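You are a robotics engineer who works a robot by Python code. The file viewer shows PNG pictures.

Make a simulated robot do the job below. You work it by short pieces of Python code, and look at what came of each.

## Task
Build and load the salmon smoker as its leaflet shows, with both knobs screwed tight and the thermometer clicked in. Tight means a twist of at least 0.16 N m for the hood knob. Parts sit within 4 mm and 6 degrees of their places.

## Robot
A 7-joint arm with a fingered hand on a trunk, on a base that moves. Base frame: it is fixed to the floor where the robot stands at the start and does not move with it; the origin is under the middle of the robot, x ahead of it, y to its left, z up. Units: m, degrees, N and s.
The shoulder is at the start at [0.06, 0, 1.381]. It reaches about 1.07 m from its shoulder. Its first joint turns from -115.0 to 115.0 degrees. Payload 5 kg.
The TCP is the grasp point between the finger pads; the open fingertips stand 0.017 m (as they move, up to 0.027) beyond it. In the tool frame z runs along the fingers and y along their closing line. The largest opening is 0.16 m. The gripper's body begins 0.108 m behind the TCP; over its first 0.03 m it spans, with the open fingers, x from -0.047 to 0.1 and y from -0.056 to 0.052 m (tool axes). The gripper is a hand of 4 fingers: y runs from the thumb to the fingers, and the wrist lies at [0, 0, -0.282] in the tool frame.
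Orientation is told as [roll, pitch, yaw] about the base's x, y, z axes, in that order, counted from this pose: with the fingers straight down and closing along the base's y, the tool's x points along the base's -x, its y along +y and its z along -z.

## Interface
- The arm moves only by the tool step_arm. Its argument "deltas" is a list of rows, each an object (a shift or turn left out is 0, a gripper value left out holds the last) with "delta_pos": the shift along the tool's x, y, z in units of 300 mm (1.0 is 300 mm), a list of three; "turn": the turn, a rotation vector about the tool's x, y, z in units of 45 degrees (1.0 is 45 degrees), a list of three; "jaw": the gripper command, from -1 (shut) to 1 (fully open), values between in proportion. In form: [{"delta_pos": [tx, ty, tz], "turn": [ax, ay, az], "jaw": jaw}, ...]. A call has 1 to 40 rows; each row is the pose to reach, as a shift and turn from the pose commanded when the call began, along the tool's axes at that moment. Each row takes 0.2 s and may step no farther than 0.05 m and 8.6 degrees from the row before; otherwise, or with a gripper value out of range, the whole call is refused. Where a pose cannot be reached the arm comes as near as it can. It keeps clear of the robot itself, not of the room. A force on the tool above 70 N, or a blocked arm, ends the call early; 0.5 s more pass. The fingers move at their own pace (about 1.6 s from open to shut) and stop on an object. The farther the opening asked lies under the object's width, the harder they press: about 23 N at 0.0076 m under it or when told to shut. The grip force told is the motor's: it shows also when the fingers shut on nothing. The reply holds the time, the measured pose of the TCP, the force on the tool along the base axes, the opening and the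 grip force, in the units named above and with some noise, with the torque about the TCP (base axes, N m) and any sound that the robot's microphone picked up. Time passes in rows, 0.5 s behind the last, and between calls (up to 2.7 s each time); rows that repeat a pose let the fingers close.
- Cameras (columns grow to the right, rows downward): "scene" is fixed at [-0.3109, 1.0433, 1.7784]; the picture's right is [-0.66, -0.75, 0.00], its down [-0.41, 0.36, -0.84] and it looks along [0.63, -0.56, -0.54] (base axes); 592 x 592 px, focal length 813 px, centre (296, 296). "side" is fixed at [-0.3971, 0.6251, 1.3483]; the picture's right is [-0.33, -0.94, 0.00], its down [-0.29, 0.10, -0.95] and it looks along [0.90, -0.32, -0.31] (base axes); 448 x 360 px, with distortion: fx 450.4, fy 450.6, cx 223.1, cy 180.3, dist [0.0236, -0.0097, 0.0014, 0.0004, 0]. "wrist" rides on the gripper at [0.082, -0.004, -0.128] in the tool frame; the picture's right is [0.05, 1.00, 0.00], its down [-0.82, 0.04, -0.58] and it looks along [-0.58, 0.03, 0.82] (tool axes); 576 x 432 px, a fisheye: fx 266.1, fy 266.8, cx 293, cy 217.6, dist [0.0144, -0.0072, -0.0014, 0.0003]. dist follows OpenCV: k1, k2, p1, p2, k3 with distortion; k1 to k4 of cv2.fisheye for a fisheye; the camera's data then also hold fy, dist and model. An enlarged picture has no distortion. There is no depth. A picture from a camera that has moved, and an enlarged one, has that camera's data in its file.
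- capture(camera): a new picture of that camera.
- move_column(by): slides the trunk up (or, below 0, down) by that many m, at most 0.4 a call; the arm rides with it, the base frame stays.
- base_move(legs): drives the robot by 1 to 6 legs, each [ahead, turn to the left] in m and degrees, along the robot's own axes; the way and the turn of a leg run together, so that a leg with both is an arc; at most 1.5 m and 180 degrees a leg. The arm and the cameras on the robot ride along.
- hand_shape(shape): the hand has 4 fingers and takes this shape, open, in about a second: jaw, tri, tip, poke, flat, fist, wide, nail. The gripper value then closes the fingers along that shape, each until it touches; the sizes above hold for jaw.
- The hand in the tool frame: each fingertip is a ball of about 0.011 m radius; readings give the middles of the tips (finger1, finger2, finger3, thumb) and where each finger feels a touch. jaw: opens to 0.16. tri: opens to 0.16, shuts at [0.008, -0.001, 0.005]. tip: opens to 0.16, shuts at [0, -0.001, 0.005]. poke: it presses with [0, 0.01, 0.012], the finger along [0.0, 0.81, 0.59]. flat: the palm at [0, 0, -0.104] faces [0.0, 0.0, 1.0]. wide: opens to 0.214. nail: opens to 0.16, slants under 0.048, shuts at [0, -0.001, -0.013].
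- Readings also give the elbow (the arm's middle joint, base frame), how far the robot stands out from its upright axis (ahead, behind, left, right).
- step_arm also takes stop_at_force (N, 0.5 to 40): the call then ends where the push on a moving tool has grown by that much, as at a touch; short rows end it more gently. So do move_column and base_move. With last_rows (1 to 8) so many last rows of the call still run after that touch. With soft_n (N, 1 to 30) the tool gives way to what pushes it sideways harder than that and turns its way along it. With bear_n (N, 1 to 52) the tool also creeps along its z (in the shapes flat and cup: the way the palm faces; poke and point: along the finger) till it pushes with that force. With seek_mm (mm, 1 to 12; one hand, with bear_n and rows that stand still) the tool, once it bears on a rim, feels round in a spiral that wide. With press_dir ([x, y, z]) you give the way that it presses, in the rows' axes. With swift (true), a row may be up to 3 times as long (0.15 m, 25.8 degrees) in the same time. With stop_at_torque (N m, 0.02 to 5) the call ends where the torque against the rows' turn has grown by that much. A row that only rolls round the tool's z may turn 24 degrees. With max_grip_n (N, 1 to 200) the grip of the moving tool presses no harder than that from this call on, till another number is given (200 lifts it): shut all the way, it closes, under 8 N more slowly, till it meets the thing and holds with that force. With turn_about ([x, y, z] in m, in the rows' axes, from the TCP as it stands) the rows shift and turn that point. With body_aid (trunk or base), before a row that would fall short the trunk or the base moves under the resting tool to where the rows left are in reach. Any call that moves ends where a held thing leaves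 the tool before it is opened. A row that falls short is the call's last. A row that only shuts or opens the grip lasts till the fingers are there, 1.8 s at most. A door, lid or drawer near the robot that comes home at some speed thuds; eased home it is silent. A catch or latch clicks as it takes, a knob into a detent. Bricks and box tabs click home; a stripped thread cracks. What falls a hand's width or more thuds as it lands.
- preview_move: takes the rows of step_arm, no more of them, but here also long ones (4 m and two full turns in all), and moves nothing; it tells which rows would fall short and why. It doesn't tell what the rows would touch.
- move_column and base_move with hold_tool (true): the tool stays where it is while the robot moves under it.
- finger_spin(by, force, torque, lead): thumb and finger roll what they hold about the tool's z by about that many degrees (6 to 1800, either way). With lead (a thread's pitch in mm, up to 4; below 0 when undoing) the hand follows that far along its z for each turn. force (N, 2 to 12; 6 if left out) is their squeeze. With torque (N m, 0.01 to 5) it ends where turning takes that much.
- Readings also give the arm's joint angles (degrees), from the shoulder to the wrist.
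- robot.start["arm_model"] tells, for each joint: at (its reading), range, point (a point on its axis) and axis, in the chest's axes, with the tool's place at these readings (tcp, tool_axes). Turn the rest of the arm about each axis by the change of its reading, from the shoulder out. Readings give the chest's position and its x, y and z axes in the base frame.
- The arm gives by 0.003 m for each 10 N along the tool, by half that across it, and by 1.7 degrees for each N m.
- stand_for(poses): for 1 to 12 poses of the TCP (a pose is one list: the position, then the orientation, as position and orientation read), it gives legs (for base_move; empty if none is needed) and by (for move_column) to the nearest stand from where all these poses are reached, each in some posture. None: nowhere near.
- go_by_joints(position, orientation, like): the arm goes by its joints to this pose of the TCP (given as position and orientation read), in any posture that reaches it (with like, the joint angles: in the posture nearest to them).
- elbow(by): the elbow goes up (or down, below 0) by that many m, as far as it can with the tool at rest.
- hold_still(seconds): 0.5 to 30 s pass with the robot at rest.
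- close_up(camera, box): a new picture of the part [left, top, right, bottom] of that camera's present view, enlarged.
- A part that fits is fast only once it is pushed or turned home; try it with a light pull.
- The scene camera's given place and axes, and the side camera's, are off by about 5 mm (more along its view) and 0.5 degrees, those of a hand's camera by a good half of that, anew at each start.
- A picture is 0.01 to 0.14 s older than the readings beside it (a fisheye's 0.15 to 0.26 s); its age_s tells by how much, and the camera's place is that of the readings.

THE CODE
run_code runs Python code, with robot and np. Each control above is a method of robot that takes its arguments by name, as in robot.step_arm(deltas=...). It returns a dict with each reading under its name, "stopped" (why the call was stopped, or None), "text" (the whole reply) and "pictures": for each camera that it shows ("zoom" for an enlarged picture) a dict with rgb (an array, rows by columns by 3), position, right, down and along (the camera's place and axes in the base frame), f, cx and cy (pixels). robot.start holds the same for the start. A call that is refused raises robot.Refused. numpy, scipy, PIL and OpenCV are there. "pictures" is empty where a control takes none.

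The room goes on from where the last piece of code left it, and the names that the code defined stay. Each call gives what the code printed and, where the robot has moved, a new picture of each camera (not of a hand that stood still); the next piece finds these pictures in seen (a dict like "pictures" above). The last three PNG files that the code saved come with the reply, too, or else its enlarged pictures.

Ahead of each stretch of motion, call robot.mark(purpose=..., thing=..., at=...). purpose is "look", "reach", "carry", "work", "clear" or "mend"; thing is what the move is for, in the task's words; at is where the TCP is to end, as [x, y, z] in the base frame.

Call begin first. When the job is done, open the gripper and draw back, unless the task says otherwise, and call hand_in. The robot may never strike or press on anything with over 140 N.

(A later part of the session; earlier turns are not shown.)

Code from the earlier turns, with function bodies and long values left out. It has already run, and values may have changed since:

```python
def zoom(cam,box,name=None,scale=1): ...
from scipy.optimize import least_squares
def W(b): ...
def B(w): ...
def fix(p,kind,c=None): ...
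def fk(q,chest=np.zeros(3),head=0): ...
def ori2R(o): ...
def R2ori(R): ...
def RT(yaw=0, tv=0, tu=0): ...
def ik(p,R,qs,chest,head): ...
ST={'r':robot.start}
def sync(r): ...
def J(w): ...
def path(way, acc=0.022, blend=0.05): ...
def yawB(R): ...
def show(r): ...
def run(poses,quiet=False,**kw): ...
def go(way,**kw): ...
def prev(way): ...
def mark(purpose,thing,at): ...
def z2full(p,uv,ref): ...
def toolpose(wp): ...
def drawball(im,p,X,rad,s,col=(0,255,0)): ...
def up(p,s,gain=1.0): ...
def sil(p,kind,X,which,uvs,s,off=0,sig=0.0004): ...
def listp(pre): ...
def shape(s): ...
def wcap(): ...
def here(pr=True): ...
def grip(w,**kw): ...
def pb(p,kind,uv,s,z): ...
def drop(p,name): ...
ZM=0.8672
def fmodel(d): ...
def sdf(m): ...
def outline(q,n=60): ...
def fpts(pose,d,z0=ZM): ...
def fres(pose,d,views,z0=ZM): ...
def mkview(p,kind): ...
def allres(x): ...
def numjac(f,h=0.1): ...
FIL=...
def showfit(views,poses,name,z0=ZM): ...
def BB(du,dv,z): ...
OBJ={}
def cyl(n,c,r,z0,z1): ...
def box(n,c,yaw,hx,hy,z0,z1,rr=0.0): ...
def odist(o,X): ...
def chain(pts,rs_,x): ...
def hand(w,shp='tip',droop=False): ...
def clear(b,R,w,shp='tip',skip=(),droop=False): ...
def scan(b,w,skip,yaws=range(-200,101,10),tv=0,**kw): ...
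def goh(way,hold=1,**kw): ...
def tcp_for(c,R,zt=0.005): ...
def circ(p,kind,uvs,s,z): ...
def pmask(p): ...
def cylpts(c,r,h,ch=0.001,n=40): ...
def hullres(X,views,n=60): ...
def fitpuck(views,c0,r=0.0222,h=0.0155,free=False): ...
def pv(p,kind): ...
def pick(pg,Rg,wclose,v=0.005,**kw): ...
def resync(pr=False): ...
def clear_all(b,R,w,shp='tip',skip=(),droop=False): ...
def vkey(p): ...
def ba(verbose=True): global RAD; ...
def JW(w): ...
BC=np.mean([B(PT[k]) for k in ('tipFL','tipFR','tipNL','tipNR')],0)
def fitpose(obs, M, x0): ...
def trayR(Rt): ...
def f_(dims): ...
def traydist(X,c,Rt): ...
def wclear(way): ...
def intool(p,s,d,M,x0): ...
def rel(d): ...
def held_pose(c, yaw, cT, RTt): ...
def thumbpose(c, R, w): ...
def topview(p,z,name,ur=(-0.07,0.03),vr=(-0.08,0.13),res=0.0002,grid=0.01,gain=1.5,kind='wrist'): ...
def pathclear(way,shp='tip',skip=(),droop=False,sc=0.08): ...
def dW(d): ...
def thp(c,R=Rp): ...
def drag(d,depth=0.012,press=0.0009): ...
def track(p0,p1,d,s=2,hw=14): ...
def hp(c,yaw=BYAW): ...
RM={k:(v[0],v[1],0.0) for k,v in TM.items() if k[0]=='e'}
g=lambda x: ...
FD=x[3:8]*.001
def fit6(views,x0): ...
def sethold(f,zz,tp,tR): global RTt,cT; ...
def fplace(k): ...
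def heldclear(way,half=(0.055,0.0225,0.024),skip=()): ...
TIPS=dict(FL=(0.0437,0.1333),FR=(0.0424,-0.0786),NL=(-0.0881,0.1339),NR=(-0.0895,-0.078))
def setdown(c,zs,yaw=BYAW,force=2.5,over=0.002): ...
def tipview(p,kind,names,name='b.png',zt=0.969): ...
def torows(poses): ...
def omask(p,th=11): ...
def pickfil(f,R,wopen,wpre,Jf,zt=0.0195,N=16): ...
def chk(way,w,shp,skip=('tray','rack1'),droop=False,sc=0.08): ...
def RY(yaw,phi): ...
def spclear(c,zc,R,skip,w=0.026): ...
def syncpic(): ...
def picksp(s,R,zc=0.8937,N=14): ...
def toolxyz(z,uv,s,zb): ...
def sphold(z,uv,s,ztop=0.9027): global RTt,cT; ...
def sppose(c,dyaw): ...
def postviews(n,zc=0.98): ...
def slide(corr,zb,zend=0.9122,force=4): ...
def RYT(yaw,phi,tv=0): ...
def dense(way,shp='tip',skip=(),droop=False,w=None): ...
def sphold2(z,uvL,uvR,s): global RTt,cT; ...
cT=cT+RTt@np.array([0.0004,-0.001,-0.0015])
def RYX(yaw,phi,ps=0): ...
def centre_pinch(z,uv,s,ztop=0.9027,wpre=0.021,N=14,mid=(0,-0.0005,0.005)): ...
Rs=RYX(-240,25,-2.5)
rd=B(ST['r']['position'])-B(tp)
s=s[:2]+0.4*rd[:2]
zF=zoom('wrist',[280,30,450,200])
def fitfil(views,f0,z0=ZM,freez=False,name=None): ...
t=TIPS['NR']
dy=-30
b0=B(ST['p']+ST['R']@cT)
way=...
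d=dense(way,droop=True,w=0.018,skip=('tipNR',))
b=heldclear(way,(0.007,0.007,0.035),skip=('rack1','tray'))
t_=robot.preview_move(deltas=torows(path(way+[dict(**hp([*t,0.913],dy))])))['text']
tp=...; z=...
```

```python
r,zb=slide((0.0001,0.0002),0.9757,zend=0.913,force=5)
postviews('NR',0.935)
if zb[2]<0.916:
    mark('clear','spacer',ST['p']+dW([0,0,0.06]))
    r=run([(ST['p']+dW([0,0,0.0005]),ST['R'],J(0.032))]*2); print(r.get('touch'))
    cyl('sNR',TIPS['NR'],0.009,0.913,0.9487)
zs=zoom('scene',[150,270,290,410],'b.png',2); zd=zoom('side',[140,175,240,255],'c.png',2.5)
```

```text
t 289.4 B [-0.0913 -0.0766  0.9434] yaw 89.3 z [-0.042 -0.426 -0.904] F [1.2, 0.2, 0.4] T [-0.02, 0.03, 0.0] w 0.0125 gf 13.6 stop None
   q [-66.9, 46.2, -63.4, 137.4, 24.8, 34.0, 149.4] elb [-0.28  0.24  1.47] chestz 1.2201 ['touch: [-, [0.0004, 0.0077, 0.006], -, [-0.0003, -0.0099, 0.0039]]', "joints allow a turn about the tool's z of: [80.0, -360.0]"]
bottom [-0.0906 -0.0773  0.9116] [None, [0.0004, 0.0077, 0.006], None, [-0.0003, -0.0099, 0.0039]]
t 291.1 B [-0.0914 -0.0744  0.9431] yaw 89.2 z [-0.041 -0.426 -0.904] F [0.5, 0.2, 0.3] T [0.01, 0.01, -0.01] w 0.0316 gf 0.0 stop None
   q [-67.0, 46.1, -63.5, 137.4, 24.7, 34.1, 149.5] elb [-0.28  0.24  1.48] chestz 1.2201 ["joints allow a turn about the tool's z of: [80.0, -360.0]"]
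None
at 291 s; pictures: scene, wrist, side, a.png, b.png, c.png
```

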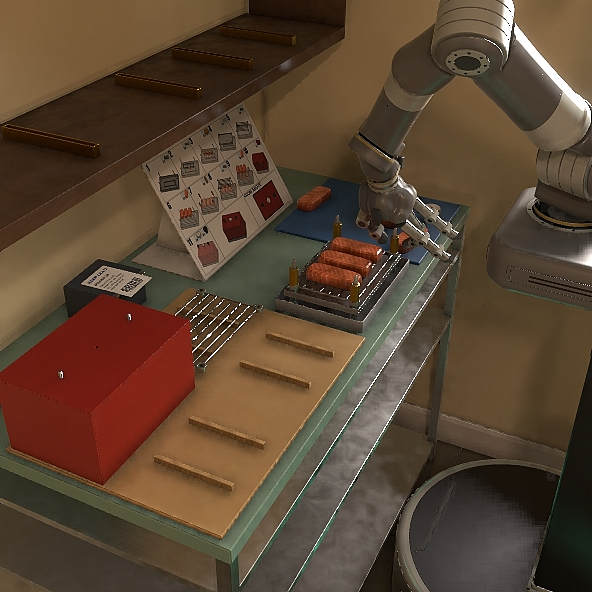

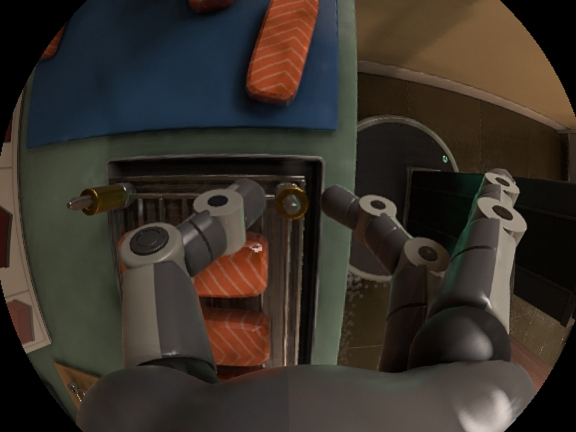

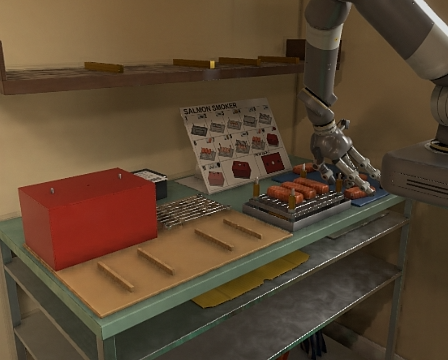

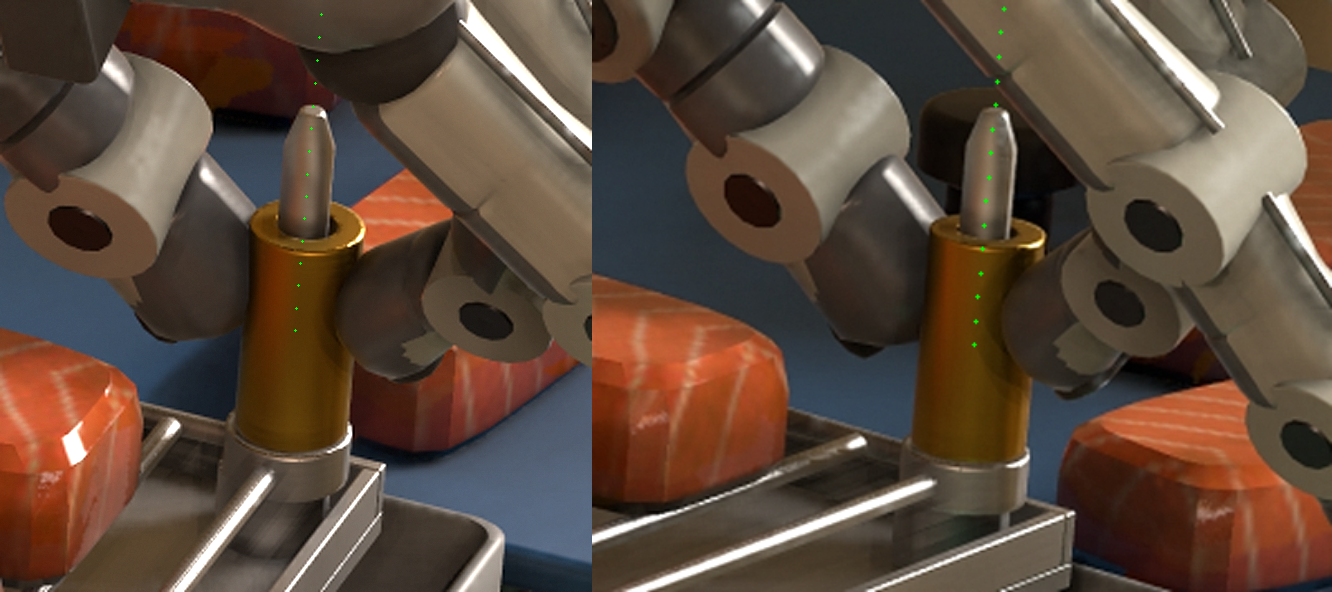

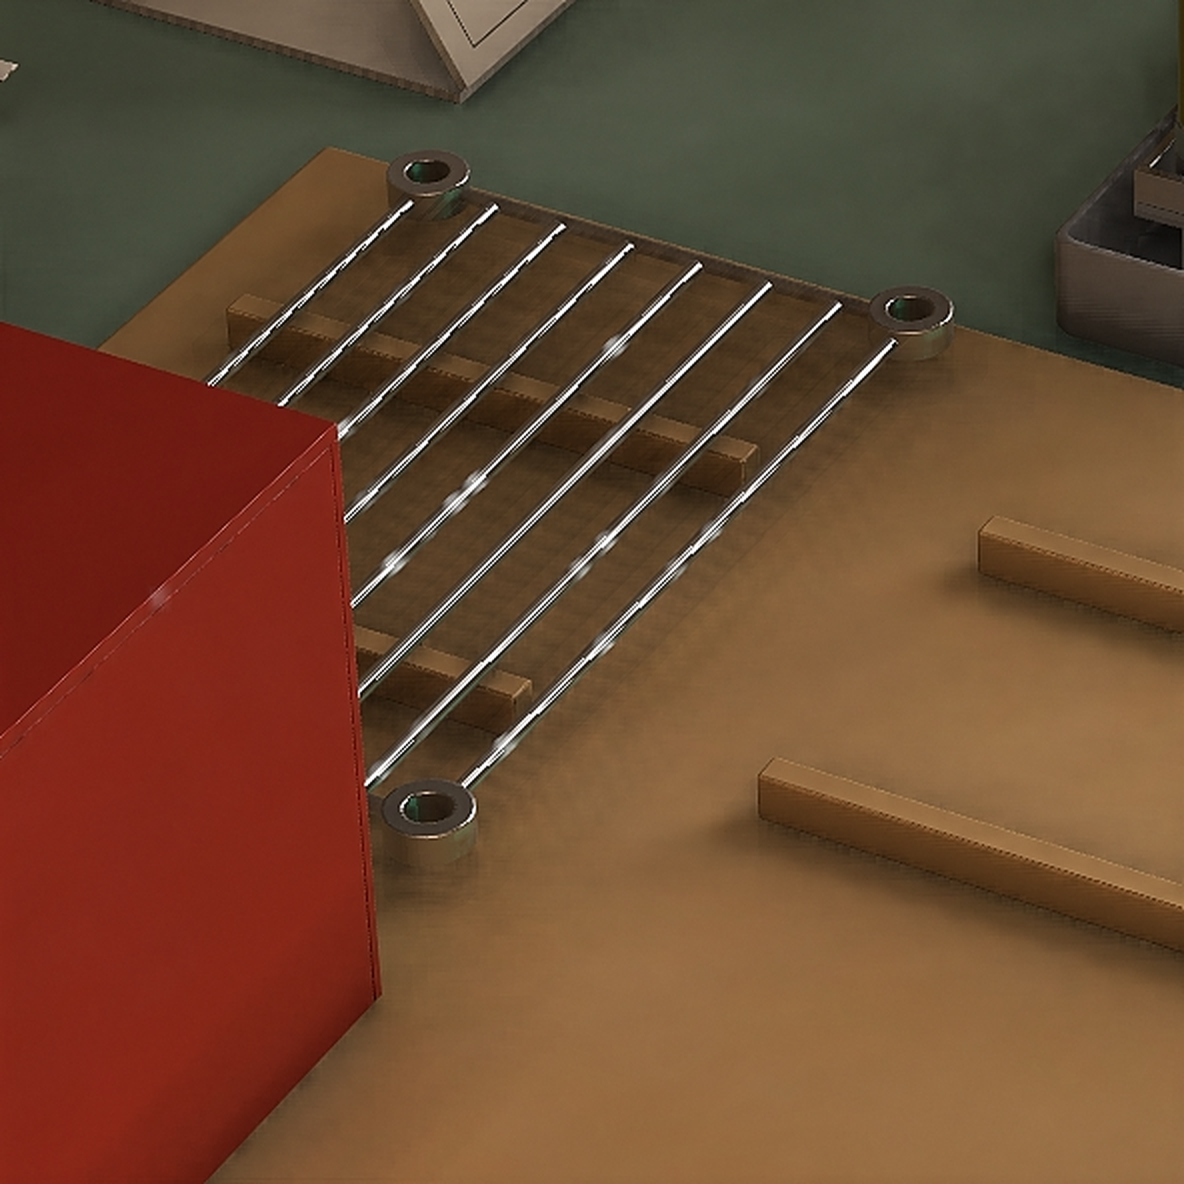

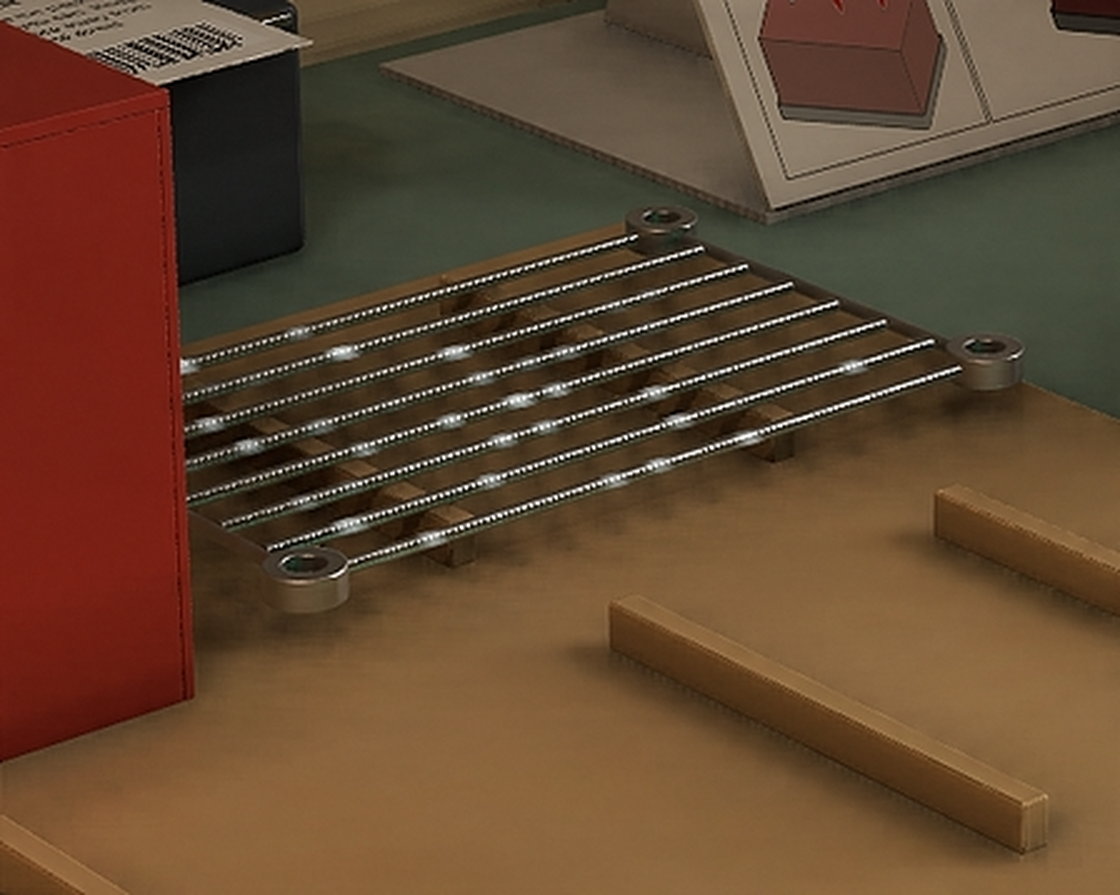

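```python
xr2=fitpose([(zs,'scene',2,dict(eFR=(428,172),eNR=(911,308),eNL=(429,808))),(zd,'side',2.5,dict(eFR=(661,218),eNR=(987,346),eNL=(306,565)))],RM,[0.156,0.308,0.886,0,0,0]); print(xr2[:3],np.degrees(xr2[3:]))
for n,uv in dict(b1far=(238,301),b1near=(749,453),b2near=(522,689)).items(): print(n,pb(zs,'scene',uv,2,0.88))
print([j['range'] for j in robot.start['arm_model']['joints']] if 'joints' in robot.start['arm_model'] else robot.start['arm_model'].keys())
resync()
c2=xr2[:2]
Rh=RT(-270.3,5)
way=[dict(p=ST['p']+dW([0,0,0.066]),v=0.03,b=0.025),dict(p=W([0.03,0.15,1.02]),R=RT(-270,6,-8),jaw=J(0.13),b=0.06),dict(p=W([c2[0]-0.025,c2[1],0.985]),R=Rh,jaw=1,b=0.04),dict(p=W([c2[0]-0.003,c2[1],0.935]),v=0.02)]
print(dense(way,skip=('sNR',)))
print(robot.preview_move(deltas=torows(path(way+[dict(p=W([*c2,0.8855]),R=RT(-270.3))])))['text'][:400])
```

```text
res mm [ 0.1  0.1 -0.2  0.   0.1  0.   0.3 -0.1 -0.4 -0.   0.1 -0. ]
[0.1563 0.3074 0.8854] [-0.0374  0.0982 -0.2635]
b1far [0.2369 0.262  0.88  ]
b1near [0.0988 0.2631 0.88  ]
b2near [0.099 0.363 0.88 ]
dict_keys(['at', 'range', 'point', 'axis', 'slides', 'tcp', 'tool_axes'])
[('tipNR', 9.3), ('shelf', 29.2), ('tipNL', 38.8), ('tipFL', 55.6)]
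every row is in reach
fingertips at the last pose, as now bent (base frame): [[0.658, 0.253, 0.898], [0.736, 0.317, 0.88], [0.634, 0.308, 0.9], [0.787, 0.338, 0.882]]
at 291 s; pictures: scene, wrist, side
```

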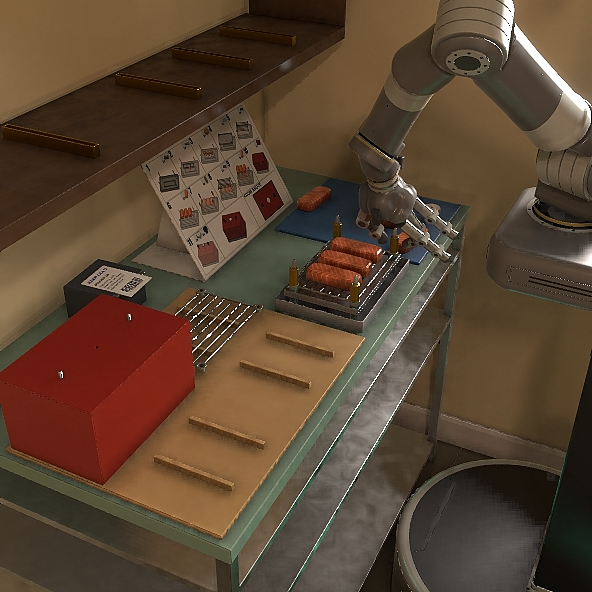

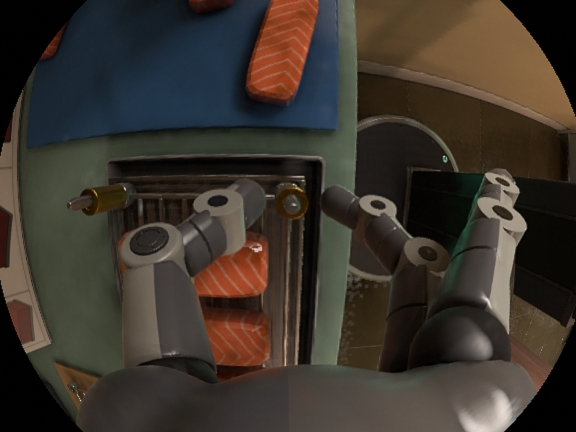

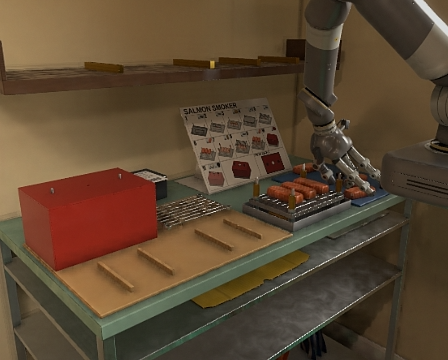

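```python
mark('reach','rack',W([*c2,0.8855]))
r=go(way); r=shape('jaw')
tp,tR,p=here()
z=zoom('wrist',[100,0,480,330],'a.png',2)
zs=zoom('scene',[260,195,420,355],'b.png',2)
```

```text
t 294.7 B [0.1543 0.3063 0.9353] yaw 89.4 z [ 0.085 -0.008 -0.996] F [-0.1, -0.4, 0.0] T [0.03, -0.01, 0.01] w 0.1598 gf 0.1 stop None
   q [-61.3, 62.4, -51.6, 80.8, 33.2, 67.0, 161.4] elb [-0.23  0.28  1.38] chestz 1.2206 ["joints allow a turn about the tool's z of: [40.0, -360.0]"]
None 0.1598 [[0.0301, 0.0932, 0.0055], [-0.0006, 0.0913, 0.0068], [-0.0301, 0.0921, 0.0058], [0.0005, -0.093, 0.0045]]
actual B [0.155  0.3051 0.935 ] yaw 89.44 z [ 0.0889 -0.0023 -0.996 ]  cmd [0.1533 0.3074 0.935 ]
at 296 s; pictures: scene, wrist, side, a.png, b.png
```

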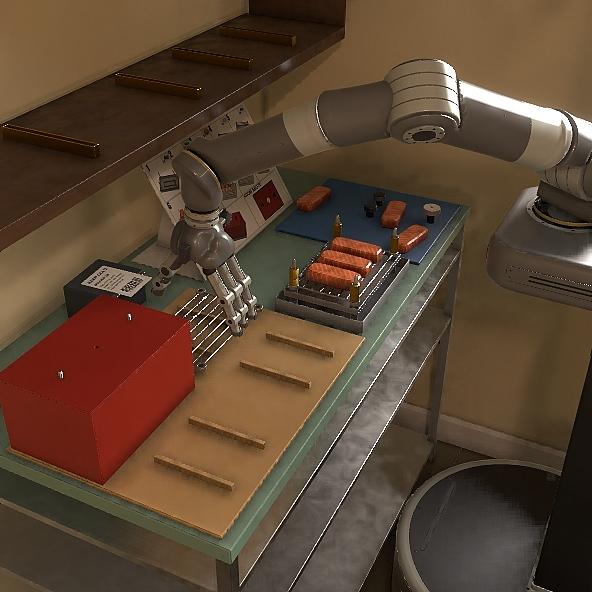

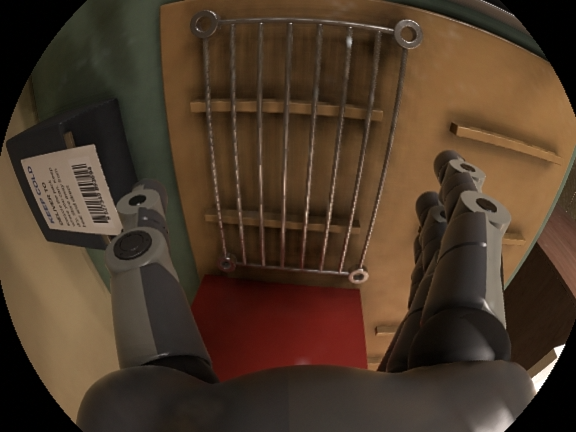

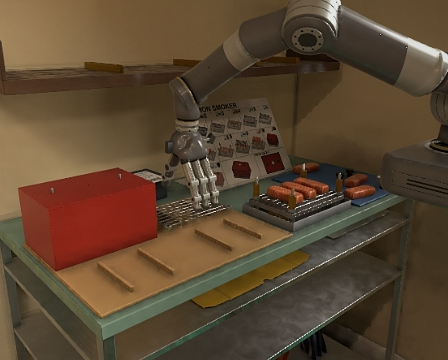

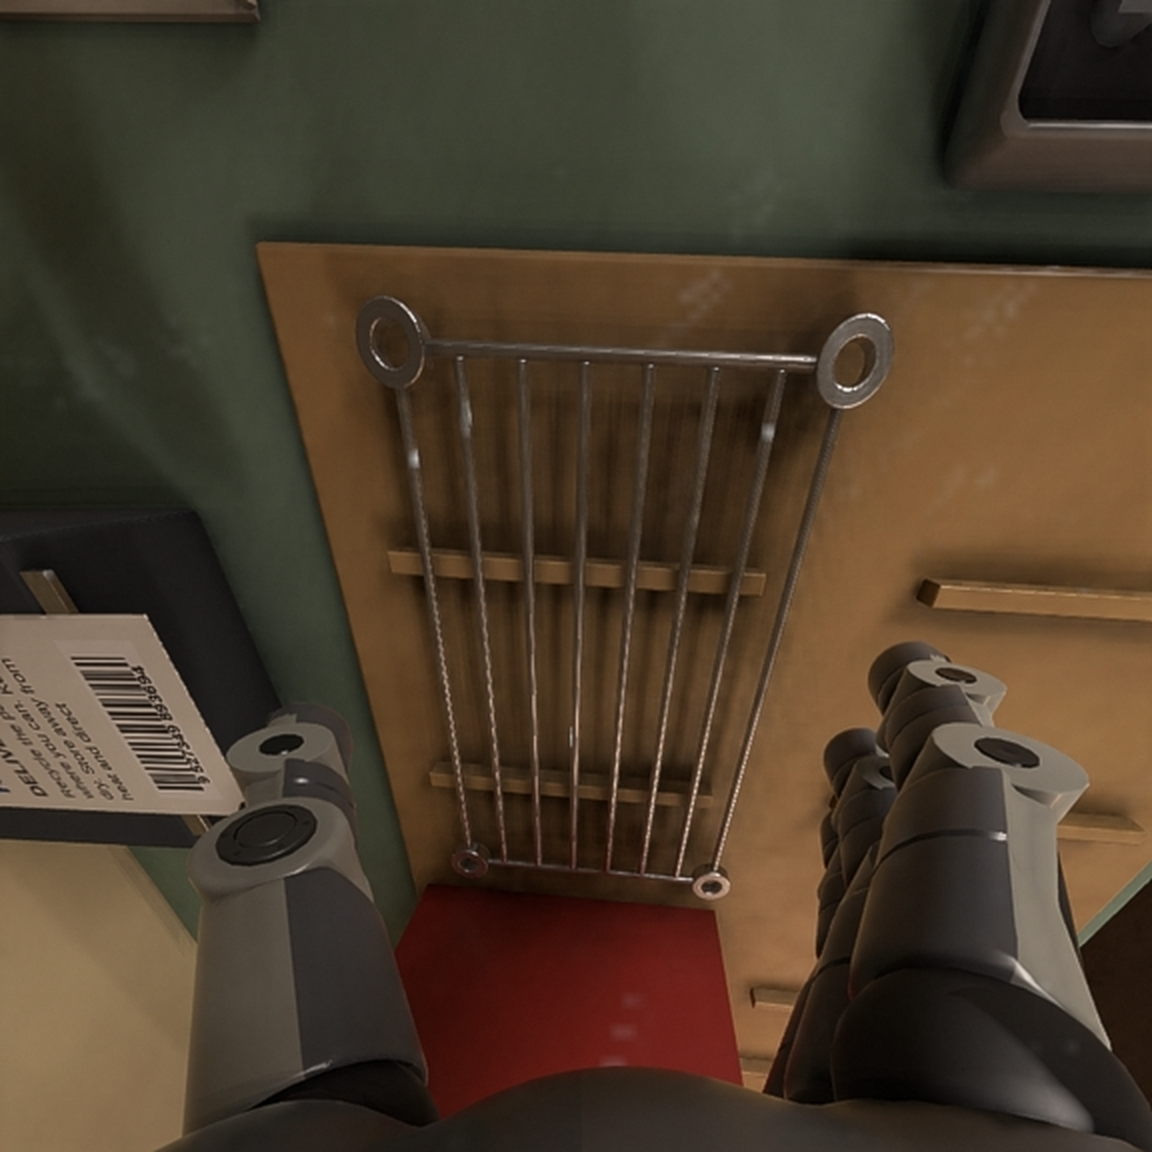

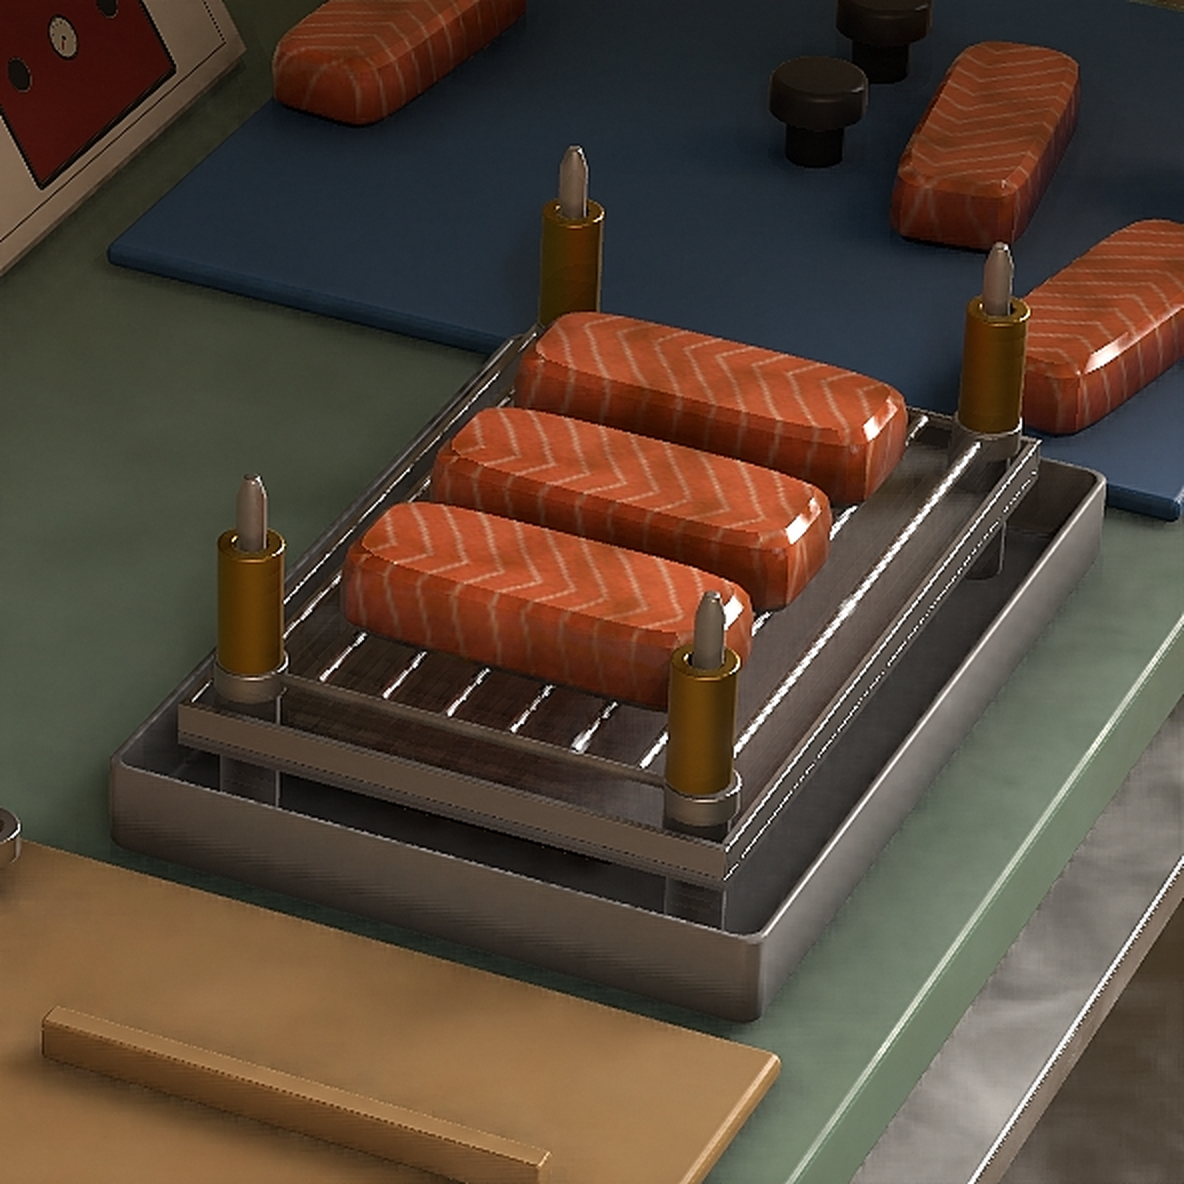

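```python
dr=dict(eFR=(391,342),eNR=(855,360),eNL=(711,885),eFL=(469,861))
xr=fitpose([(z,'wrist',2,dr)],RM,xr2); print('rack',xr[:3],np.degrees(xr[3:]))
print('box corner',pb(z,'wrist',(195,512),2,0.862),pb(z,'wrist',(280,705),2,0.862),'label',pb(z,'wrist',(146,616),2,0.925))
rd=B(ST['r']['position'])-B(tp); print(rd)
resync()
c2=0.5*(xr[:2]+0.4*rd[:2])+0.5*xr2[:2]
pg=W([*c2,0.8858]); Rg=RT(-270+np.degrees(xr[5])*0.5-0.13)
r=go([dict(p=pg+dW([0,0,0.018]),R=Rg,jaw=J(0.143),v=0.012,b=0.005),dict(p=pg,v=0.005)],stop_at_force=5)
tp,tR,p=here(); print(r['fingertips'],r.get('touch'))
z=zoom('wrist',[100,0,480,330],'a.png',2)
```

```text
res mm [ 0.  -0.2 -0.1 -0.  -0.4  0.1  0.5  0.1]
rack [0.1572 0.3056 0.8849] [-0.1285  0.488  -0.3529]
box corner [0.3242 0.2493 0.862 ] [0.3193 0.3344 0.862 ] label [0.2995 0.2711 0.925 ]
[-0.0011  0.0014  0.0008]
t 298.2 B [0.1565 0.3078 0.8863] yaw 89.7 z [-0.002  0.002 -1.   ] F [0.4, -1.1, -0.9] T [0.04, 0.0, 0.01] w 0.1428 gf 0.0 stop None
   q [-56.3, 68.0, -48.0, 74.1, 32.8, 71.1, 160.4] elb [-0.2   0.28  1.34] chestz 1.2206 ["joints allow a turn about the tool's z of: [30.0, -360.0]"]
actual B [0.1562 0.309  0.8857] yaw 89.84 z [-0.0028  0.0044 -1.    ]  cmd [0.1565 0.3068 0.8858]
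[[0.0294, 0.0825, 0.0056], [-0.0004, 0.0824, 0.007], [-0.0305, 0.0815, 0.0068], [-0.0002, -0.0841, 0.0041]] None
at 298 s; pictures: scene, wrist, side, a.png
```

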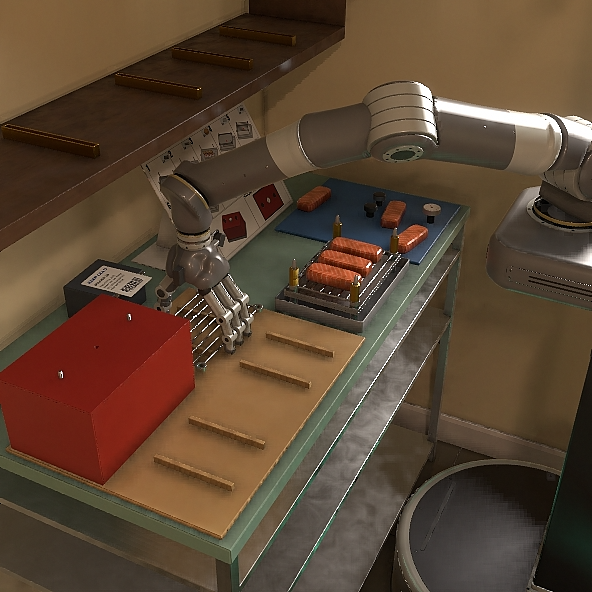

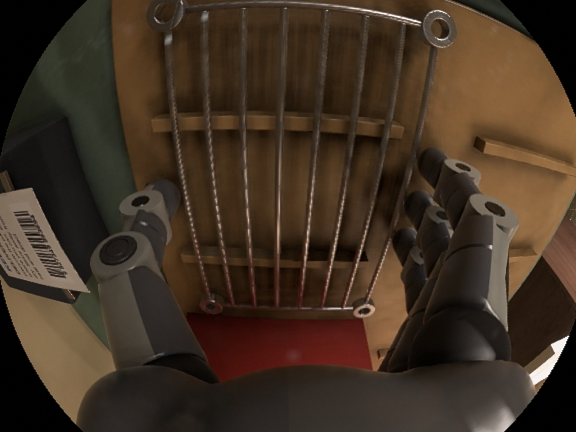

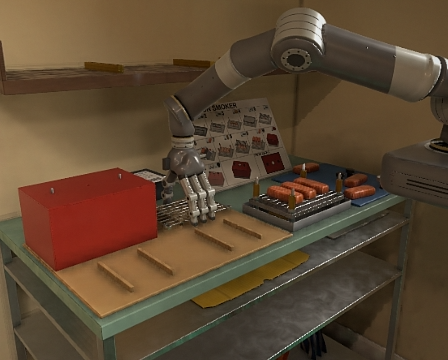

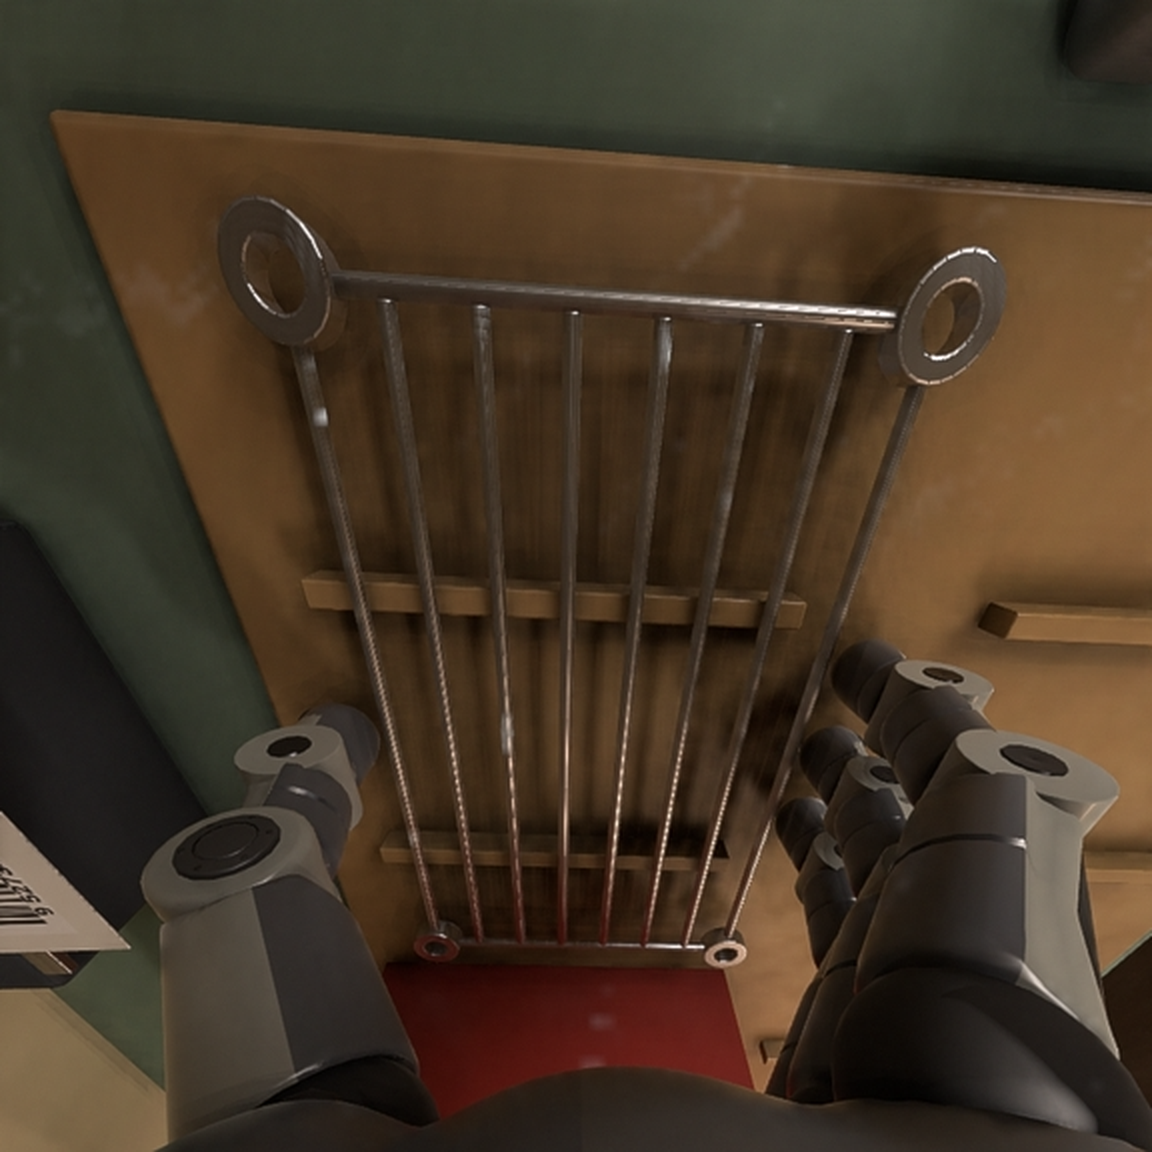

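```python
dr=dict(eFR=(275,272),eNR=(952,317),eNL=(726,954),eFL=(436,947))
e=intool(z,2,dr,RM,xr)[0]; print(e)
p1=rel([e[0]*0.8,e[1],0.0])
r=run([(p1,ST['R'],J(0.138)),(p1,ST['R'],-1),(p1,ST['R'],-1)],max_grip_n=11)
print(r['fingertips'],r.get('touch'))
mark('carry','rack',W([BC[0],BC[1],0.957]))
r=goh([dict(p=p1+dW([-0.002,0,0.011]),v=0.005)],1)
print(r['fingertips'],r.get('touch'))
tp,tR,p=here()
z=zoom('wrist',[100,0,480,330],'a.png',2)
```

```text
res mm [ 0.  -0.1 -0.1 -0.  -0.3  0.1  0.4  0.1]
[0.0011 0.0001 0.0002]
t 299.7 B [0.1569 0.3065 0.8857] yaw 89.7 z [ 0.     0.002 -1.   ] F [0.7, -0.4, -0.3] T [0.0, 0.06, 0.0] w 0.1351 gf 10.8 stop None
   q [-56.4, 67.9, -48.0, 74.3, 33.0, 70.8, 160.3] elb [-0.2   0.28  1.34] chestz 1.2206 ['mean force: [0.97, 0.14, -0.02]', 'touch: [[0.0301, 0.0689, 0.0059], [-0.0002, 0.0739, 0.009], [-0.0302, 0.0695, 0.0062], [0.0007, -0.0676, 0.0046]]', "joints allow a turn about the tool's z of: [30.0, -360.0]"]
[[0.03, 0.0767, 0.0071], [0.0002, 0.0775, 0.0071], [-0.0302, 0.0766, 0.0063], [-0.0001, -0.0778, 0.0052]] [[0.0301, 0.0689, 0.0059], [-0.0002, 0.0739, 0.009], [-0.0302, 0.0695, 0.0062], [0.0007, -0.0676, 0.0046]]
t 300.7 B [0.1555 0.3083 0.8966] yaw 89.7 z [-0.002  0.002 -1.   ] F [0.6, 0.2, -1.9] T [0.04, -0.03, -0.02] w 0.135 gf 10.9 stop None
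   q [-56.8, 66.9, -48.4, 74.8, 32.1, 71.7, 160.3] elb [-0.2   0.28  1.35] chestz 1.2206 ['touch: [[0.0307, 0.0693, 0.0064], [-0.0005, 0.0695, 0.0056], [-0.0299, 0.0688, 0.0057], [-0.0001, -0.0671, 0.0037]]', "joints allow a turn about the tool's z of: [40.0, -360.0]"]
[[0.03, 0.0767, 0.0071], [0.0002, 0.0775, 0.0071], [-0.0302, 0.0766, 0.0063], [0.0004, -0.0766, 0.0051]] [[0.0307, 0.0693, 0.0064], [-0.0005, 0.0695, 0.0056], [-0.0299, 0.0688, 0.0057], [-0.0001, -0.0671, 0.0037]]
actual B [0.1559 0.3082 0.896 ] yaw 89.81 z [-0.0002  0.0054 -1.    ]  cmd [0.1544 0.3059 0.8968]
at 301 s; pictures: scene, wrist, side, a.png
```

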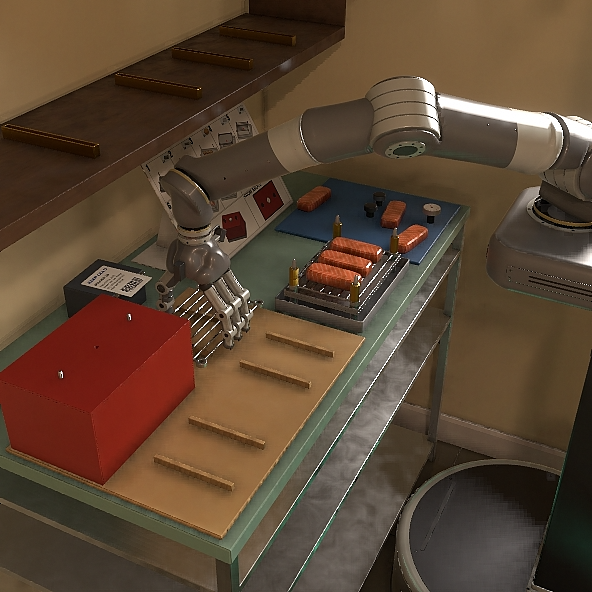

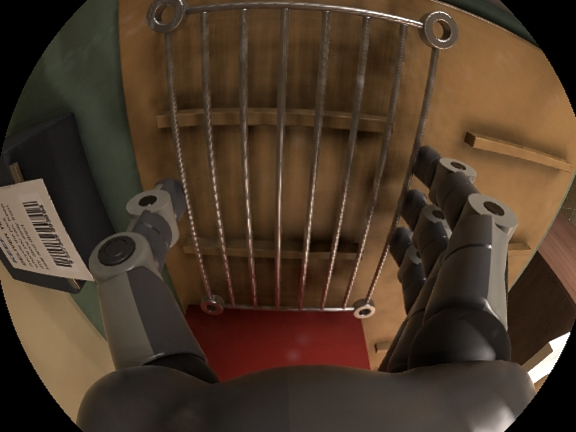

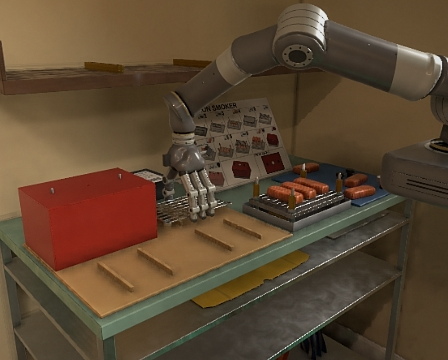

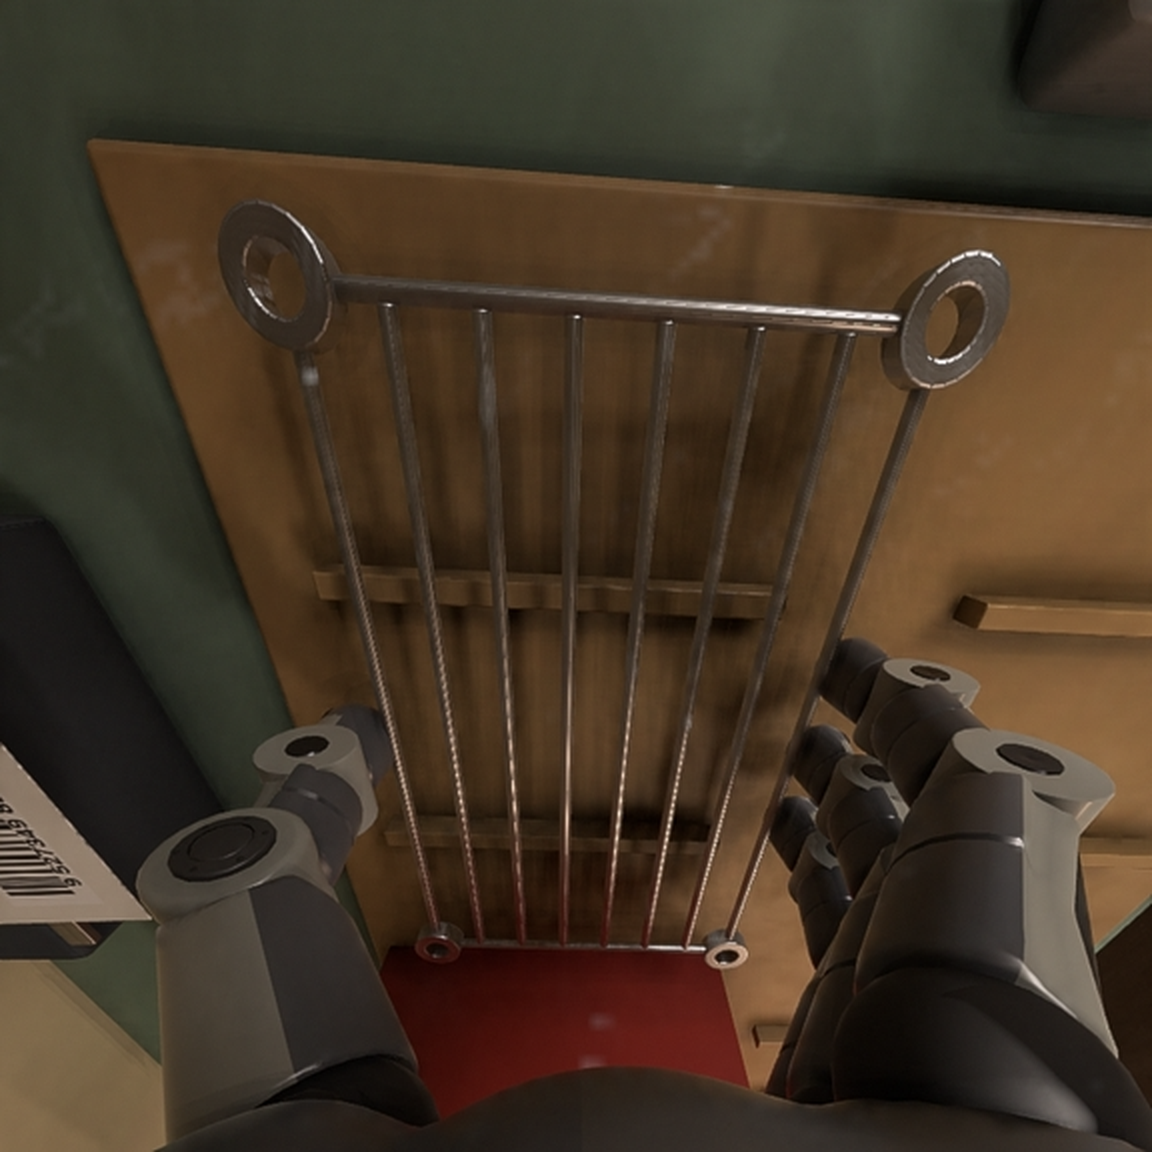

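```python
dr=dict(eFR=(275,276),eNR=(955,320),eNL=(726,955),eFL=(437,949))
cT,RTt,x1=intool(z,2,dr,RM,xr); print(cT,np.degrees(x1[3:]))
way=[dict(**hp([0.105,0.305,0.935],-0.3),v=0.03,b=0.03),dict(**hp([0.06,0.29,1.005],-0.3),v=0.04,b=0.035),dict(**hp([BC[0],BC[1]+0.0005,1.003]),v=0.044,b=0.015),dict(**hp([BC[0],BC[1]+0.0005,0.985]),v=0.01)]
d=dense(way,'jaw',w=0.135); print(d)
_cT=cT.copy(); cT=cT+RTt@np.array([0,0,-0.008]); b=heldclear(way,(0.076,0.116,0.008)); cT=_cT
t_=robot.preview_move(deltas=torows(path(way)))['text']; print(t_[:200])
if d[0][1]>8 and b>0.006 and 'would fall short' not in t_:
    r=goh(way,1)
    tp,tR,p=here(); print(r['fingertips'],r.get('touch'))
    z=zoom('wrist',[100,0,480,330],'a.png',2)
    print('rack',B(tp+tR@cT),B(np.array(r['position'])+ori2R(r['orientation'])@cT))
    zs=zoom('scene',[260,195,420,355],'b.png',2); zd=zoom('side',[230,140,370,252],'c.png',2.5)
```

```text
res mm [-0.1 -0.2 -0.1  0.1 -0.1  0.1  0.3 -0. ]
[ 0.0004  0.0005 -0.0004] [-0.0894 -0.1762 -0.2389]
[('tipNL', 19.1), ('shelf', 24.6), ('f1M', 42.2)]
held clearance [('tipFR', np.float64(9.9)), ('tipNR', np.float64(10.1)), ('tipNL', np.float64(10.5)), ('tipFL', np.float64(11.0))]
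every row is in reach
fingertips at the last pose, as now bent (base frame): [[0.641, -0.055, 0.977], [0.63, -0.027, 0.977], [0.618, 0.0, 0.978], [0.772, 0.031, 0.979]]
t 303.9 B [-0.0207  0.029   0.9835] yaw 89.6 z [-0.005  0.012 -1.   ] F [0.1, 0.7, -1.7] T [0.0, -0.01, -0.01] w 0.135 gf 11.5 stop None
   q [-57.5, 33.5, -59.7, 127.5, 31.2, 51.2, 132.4] elb [-0.28  0.16  1.53] chestz 1.2206 ['touch: [[0.0301, 0.0691, 0.0061], [0.0, 0.0691, 0.0059], [-0.0298, 0.0691, 0.0061], [-0.0003, -0.0664, 0.0036]]', "joints allow a turn about the tool's z of: [100.0, -360.0]"]
actual B [-0.0211  0.0299  0.9842] yaw 89.75 z [-0.0039  0.0163 -0.9999]  cmd [-0.0224  0.0285  0.9846]
[[0.03, 0.0767, 0.0071], [0.0002, 0.0775, 0.0071], [-0.0302, 0.0766, 0.0063], [0.0004, -0.0766, 0.0051]] [[0.0301, 0.0691, 0.0061], [0.0, 0.0691, 0.0059], [-0.0298, 0.0691, 0.0061], [-0.0003, -0.0664, 0.0036]]
rack [-0.0216  0.0295  0.9846] [-0.0211  0.0286  0.9839]
at 304 s; pictures: scene, wrist, side, a.png, b.png, c.png
```

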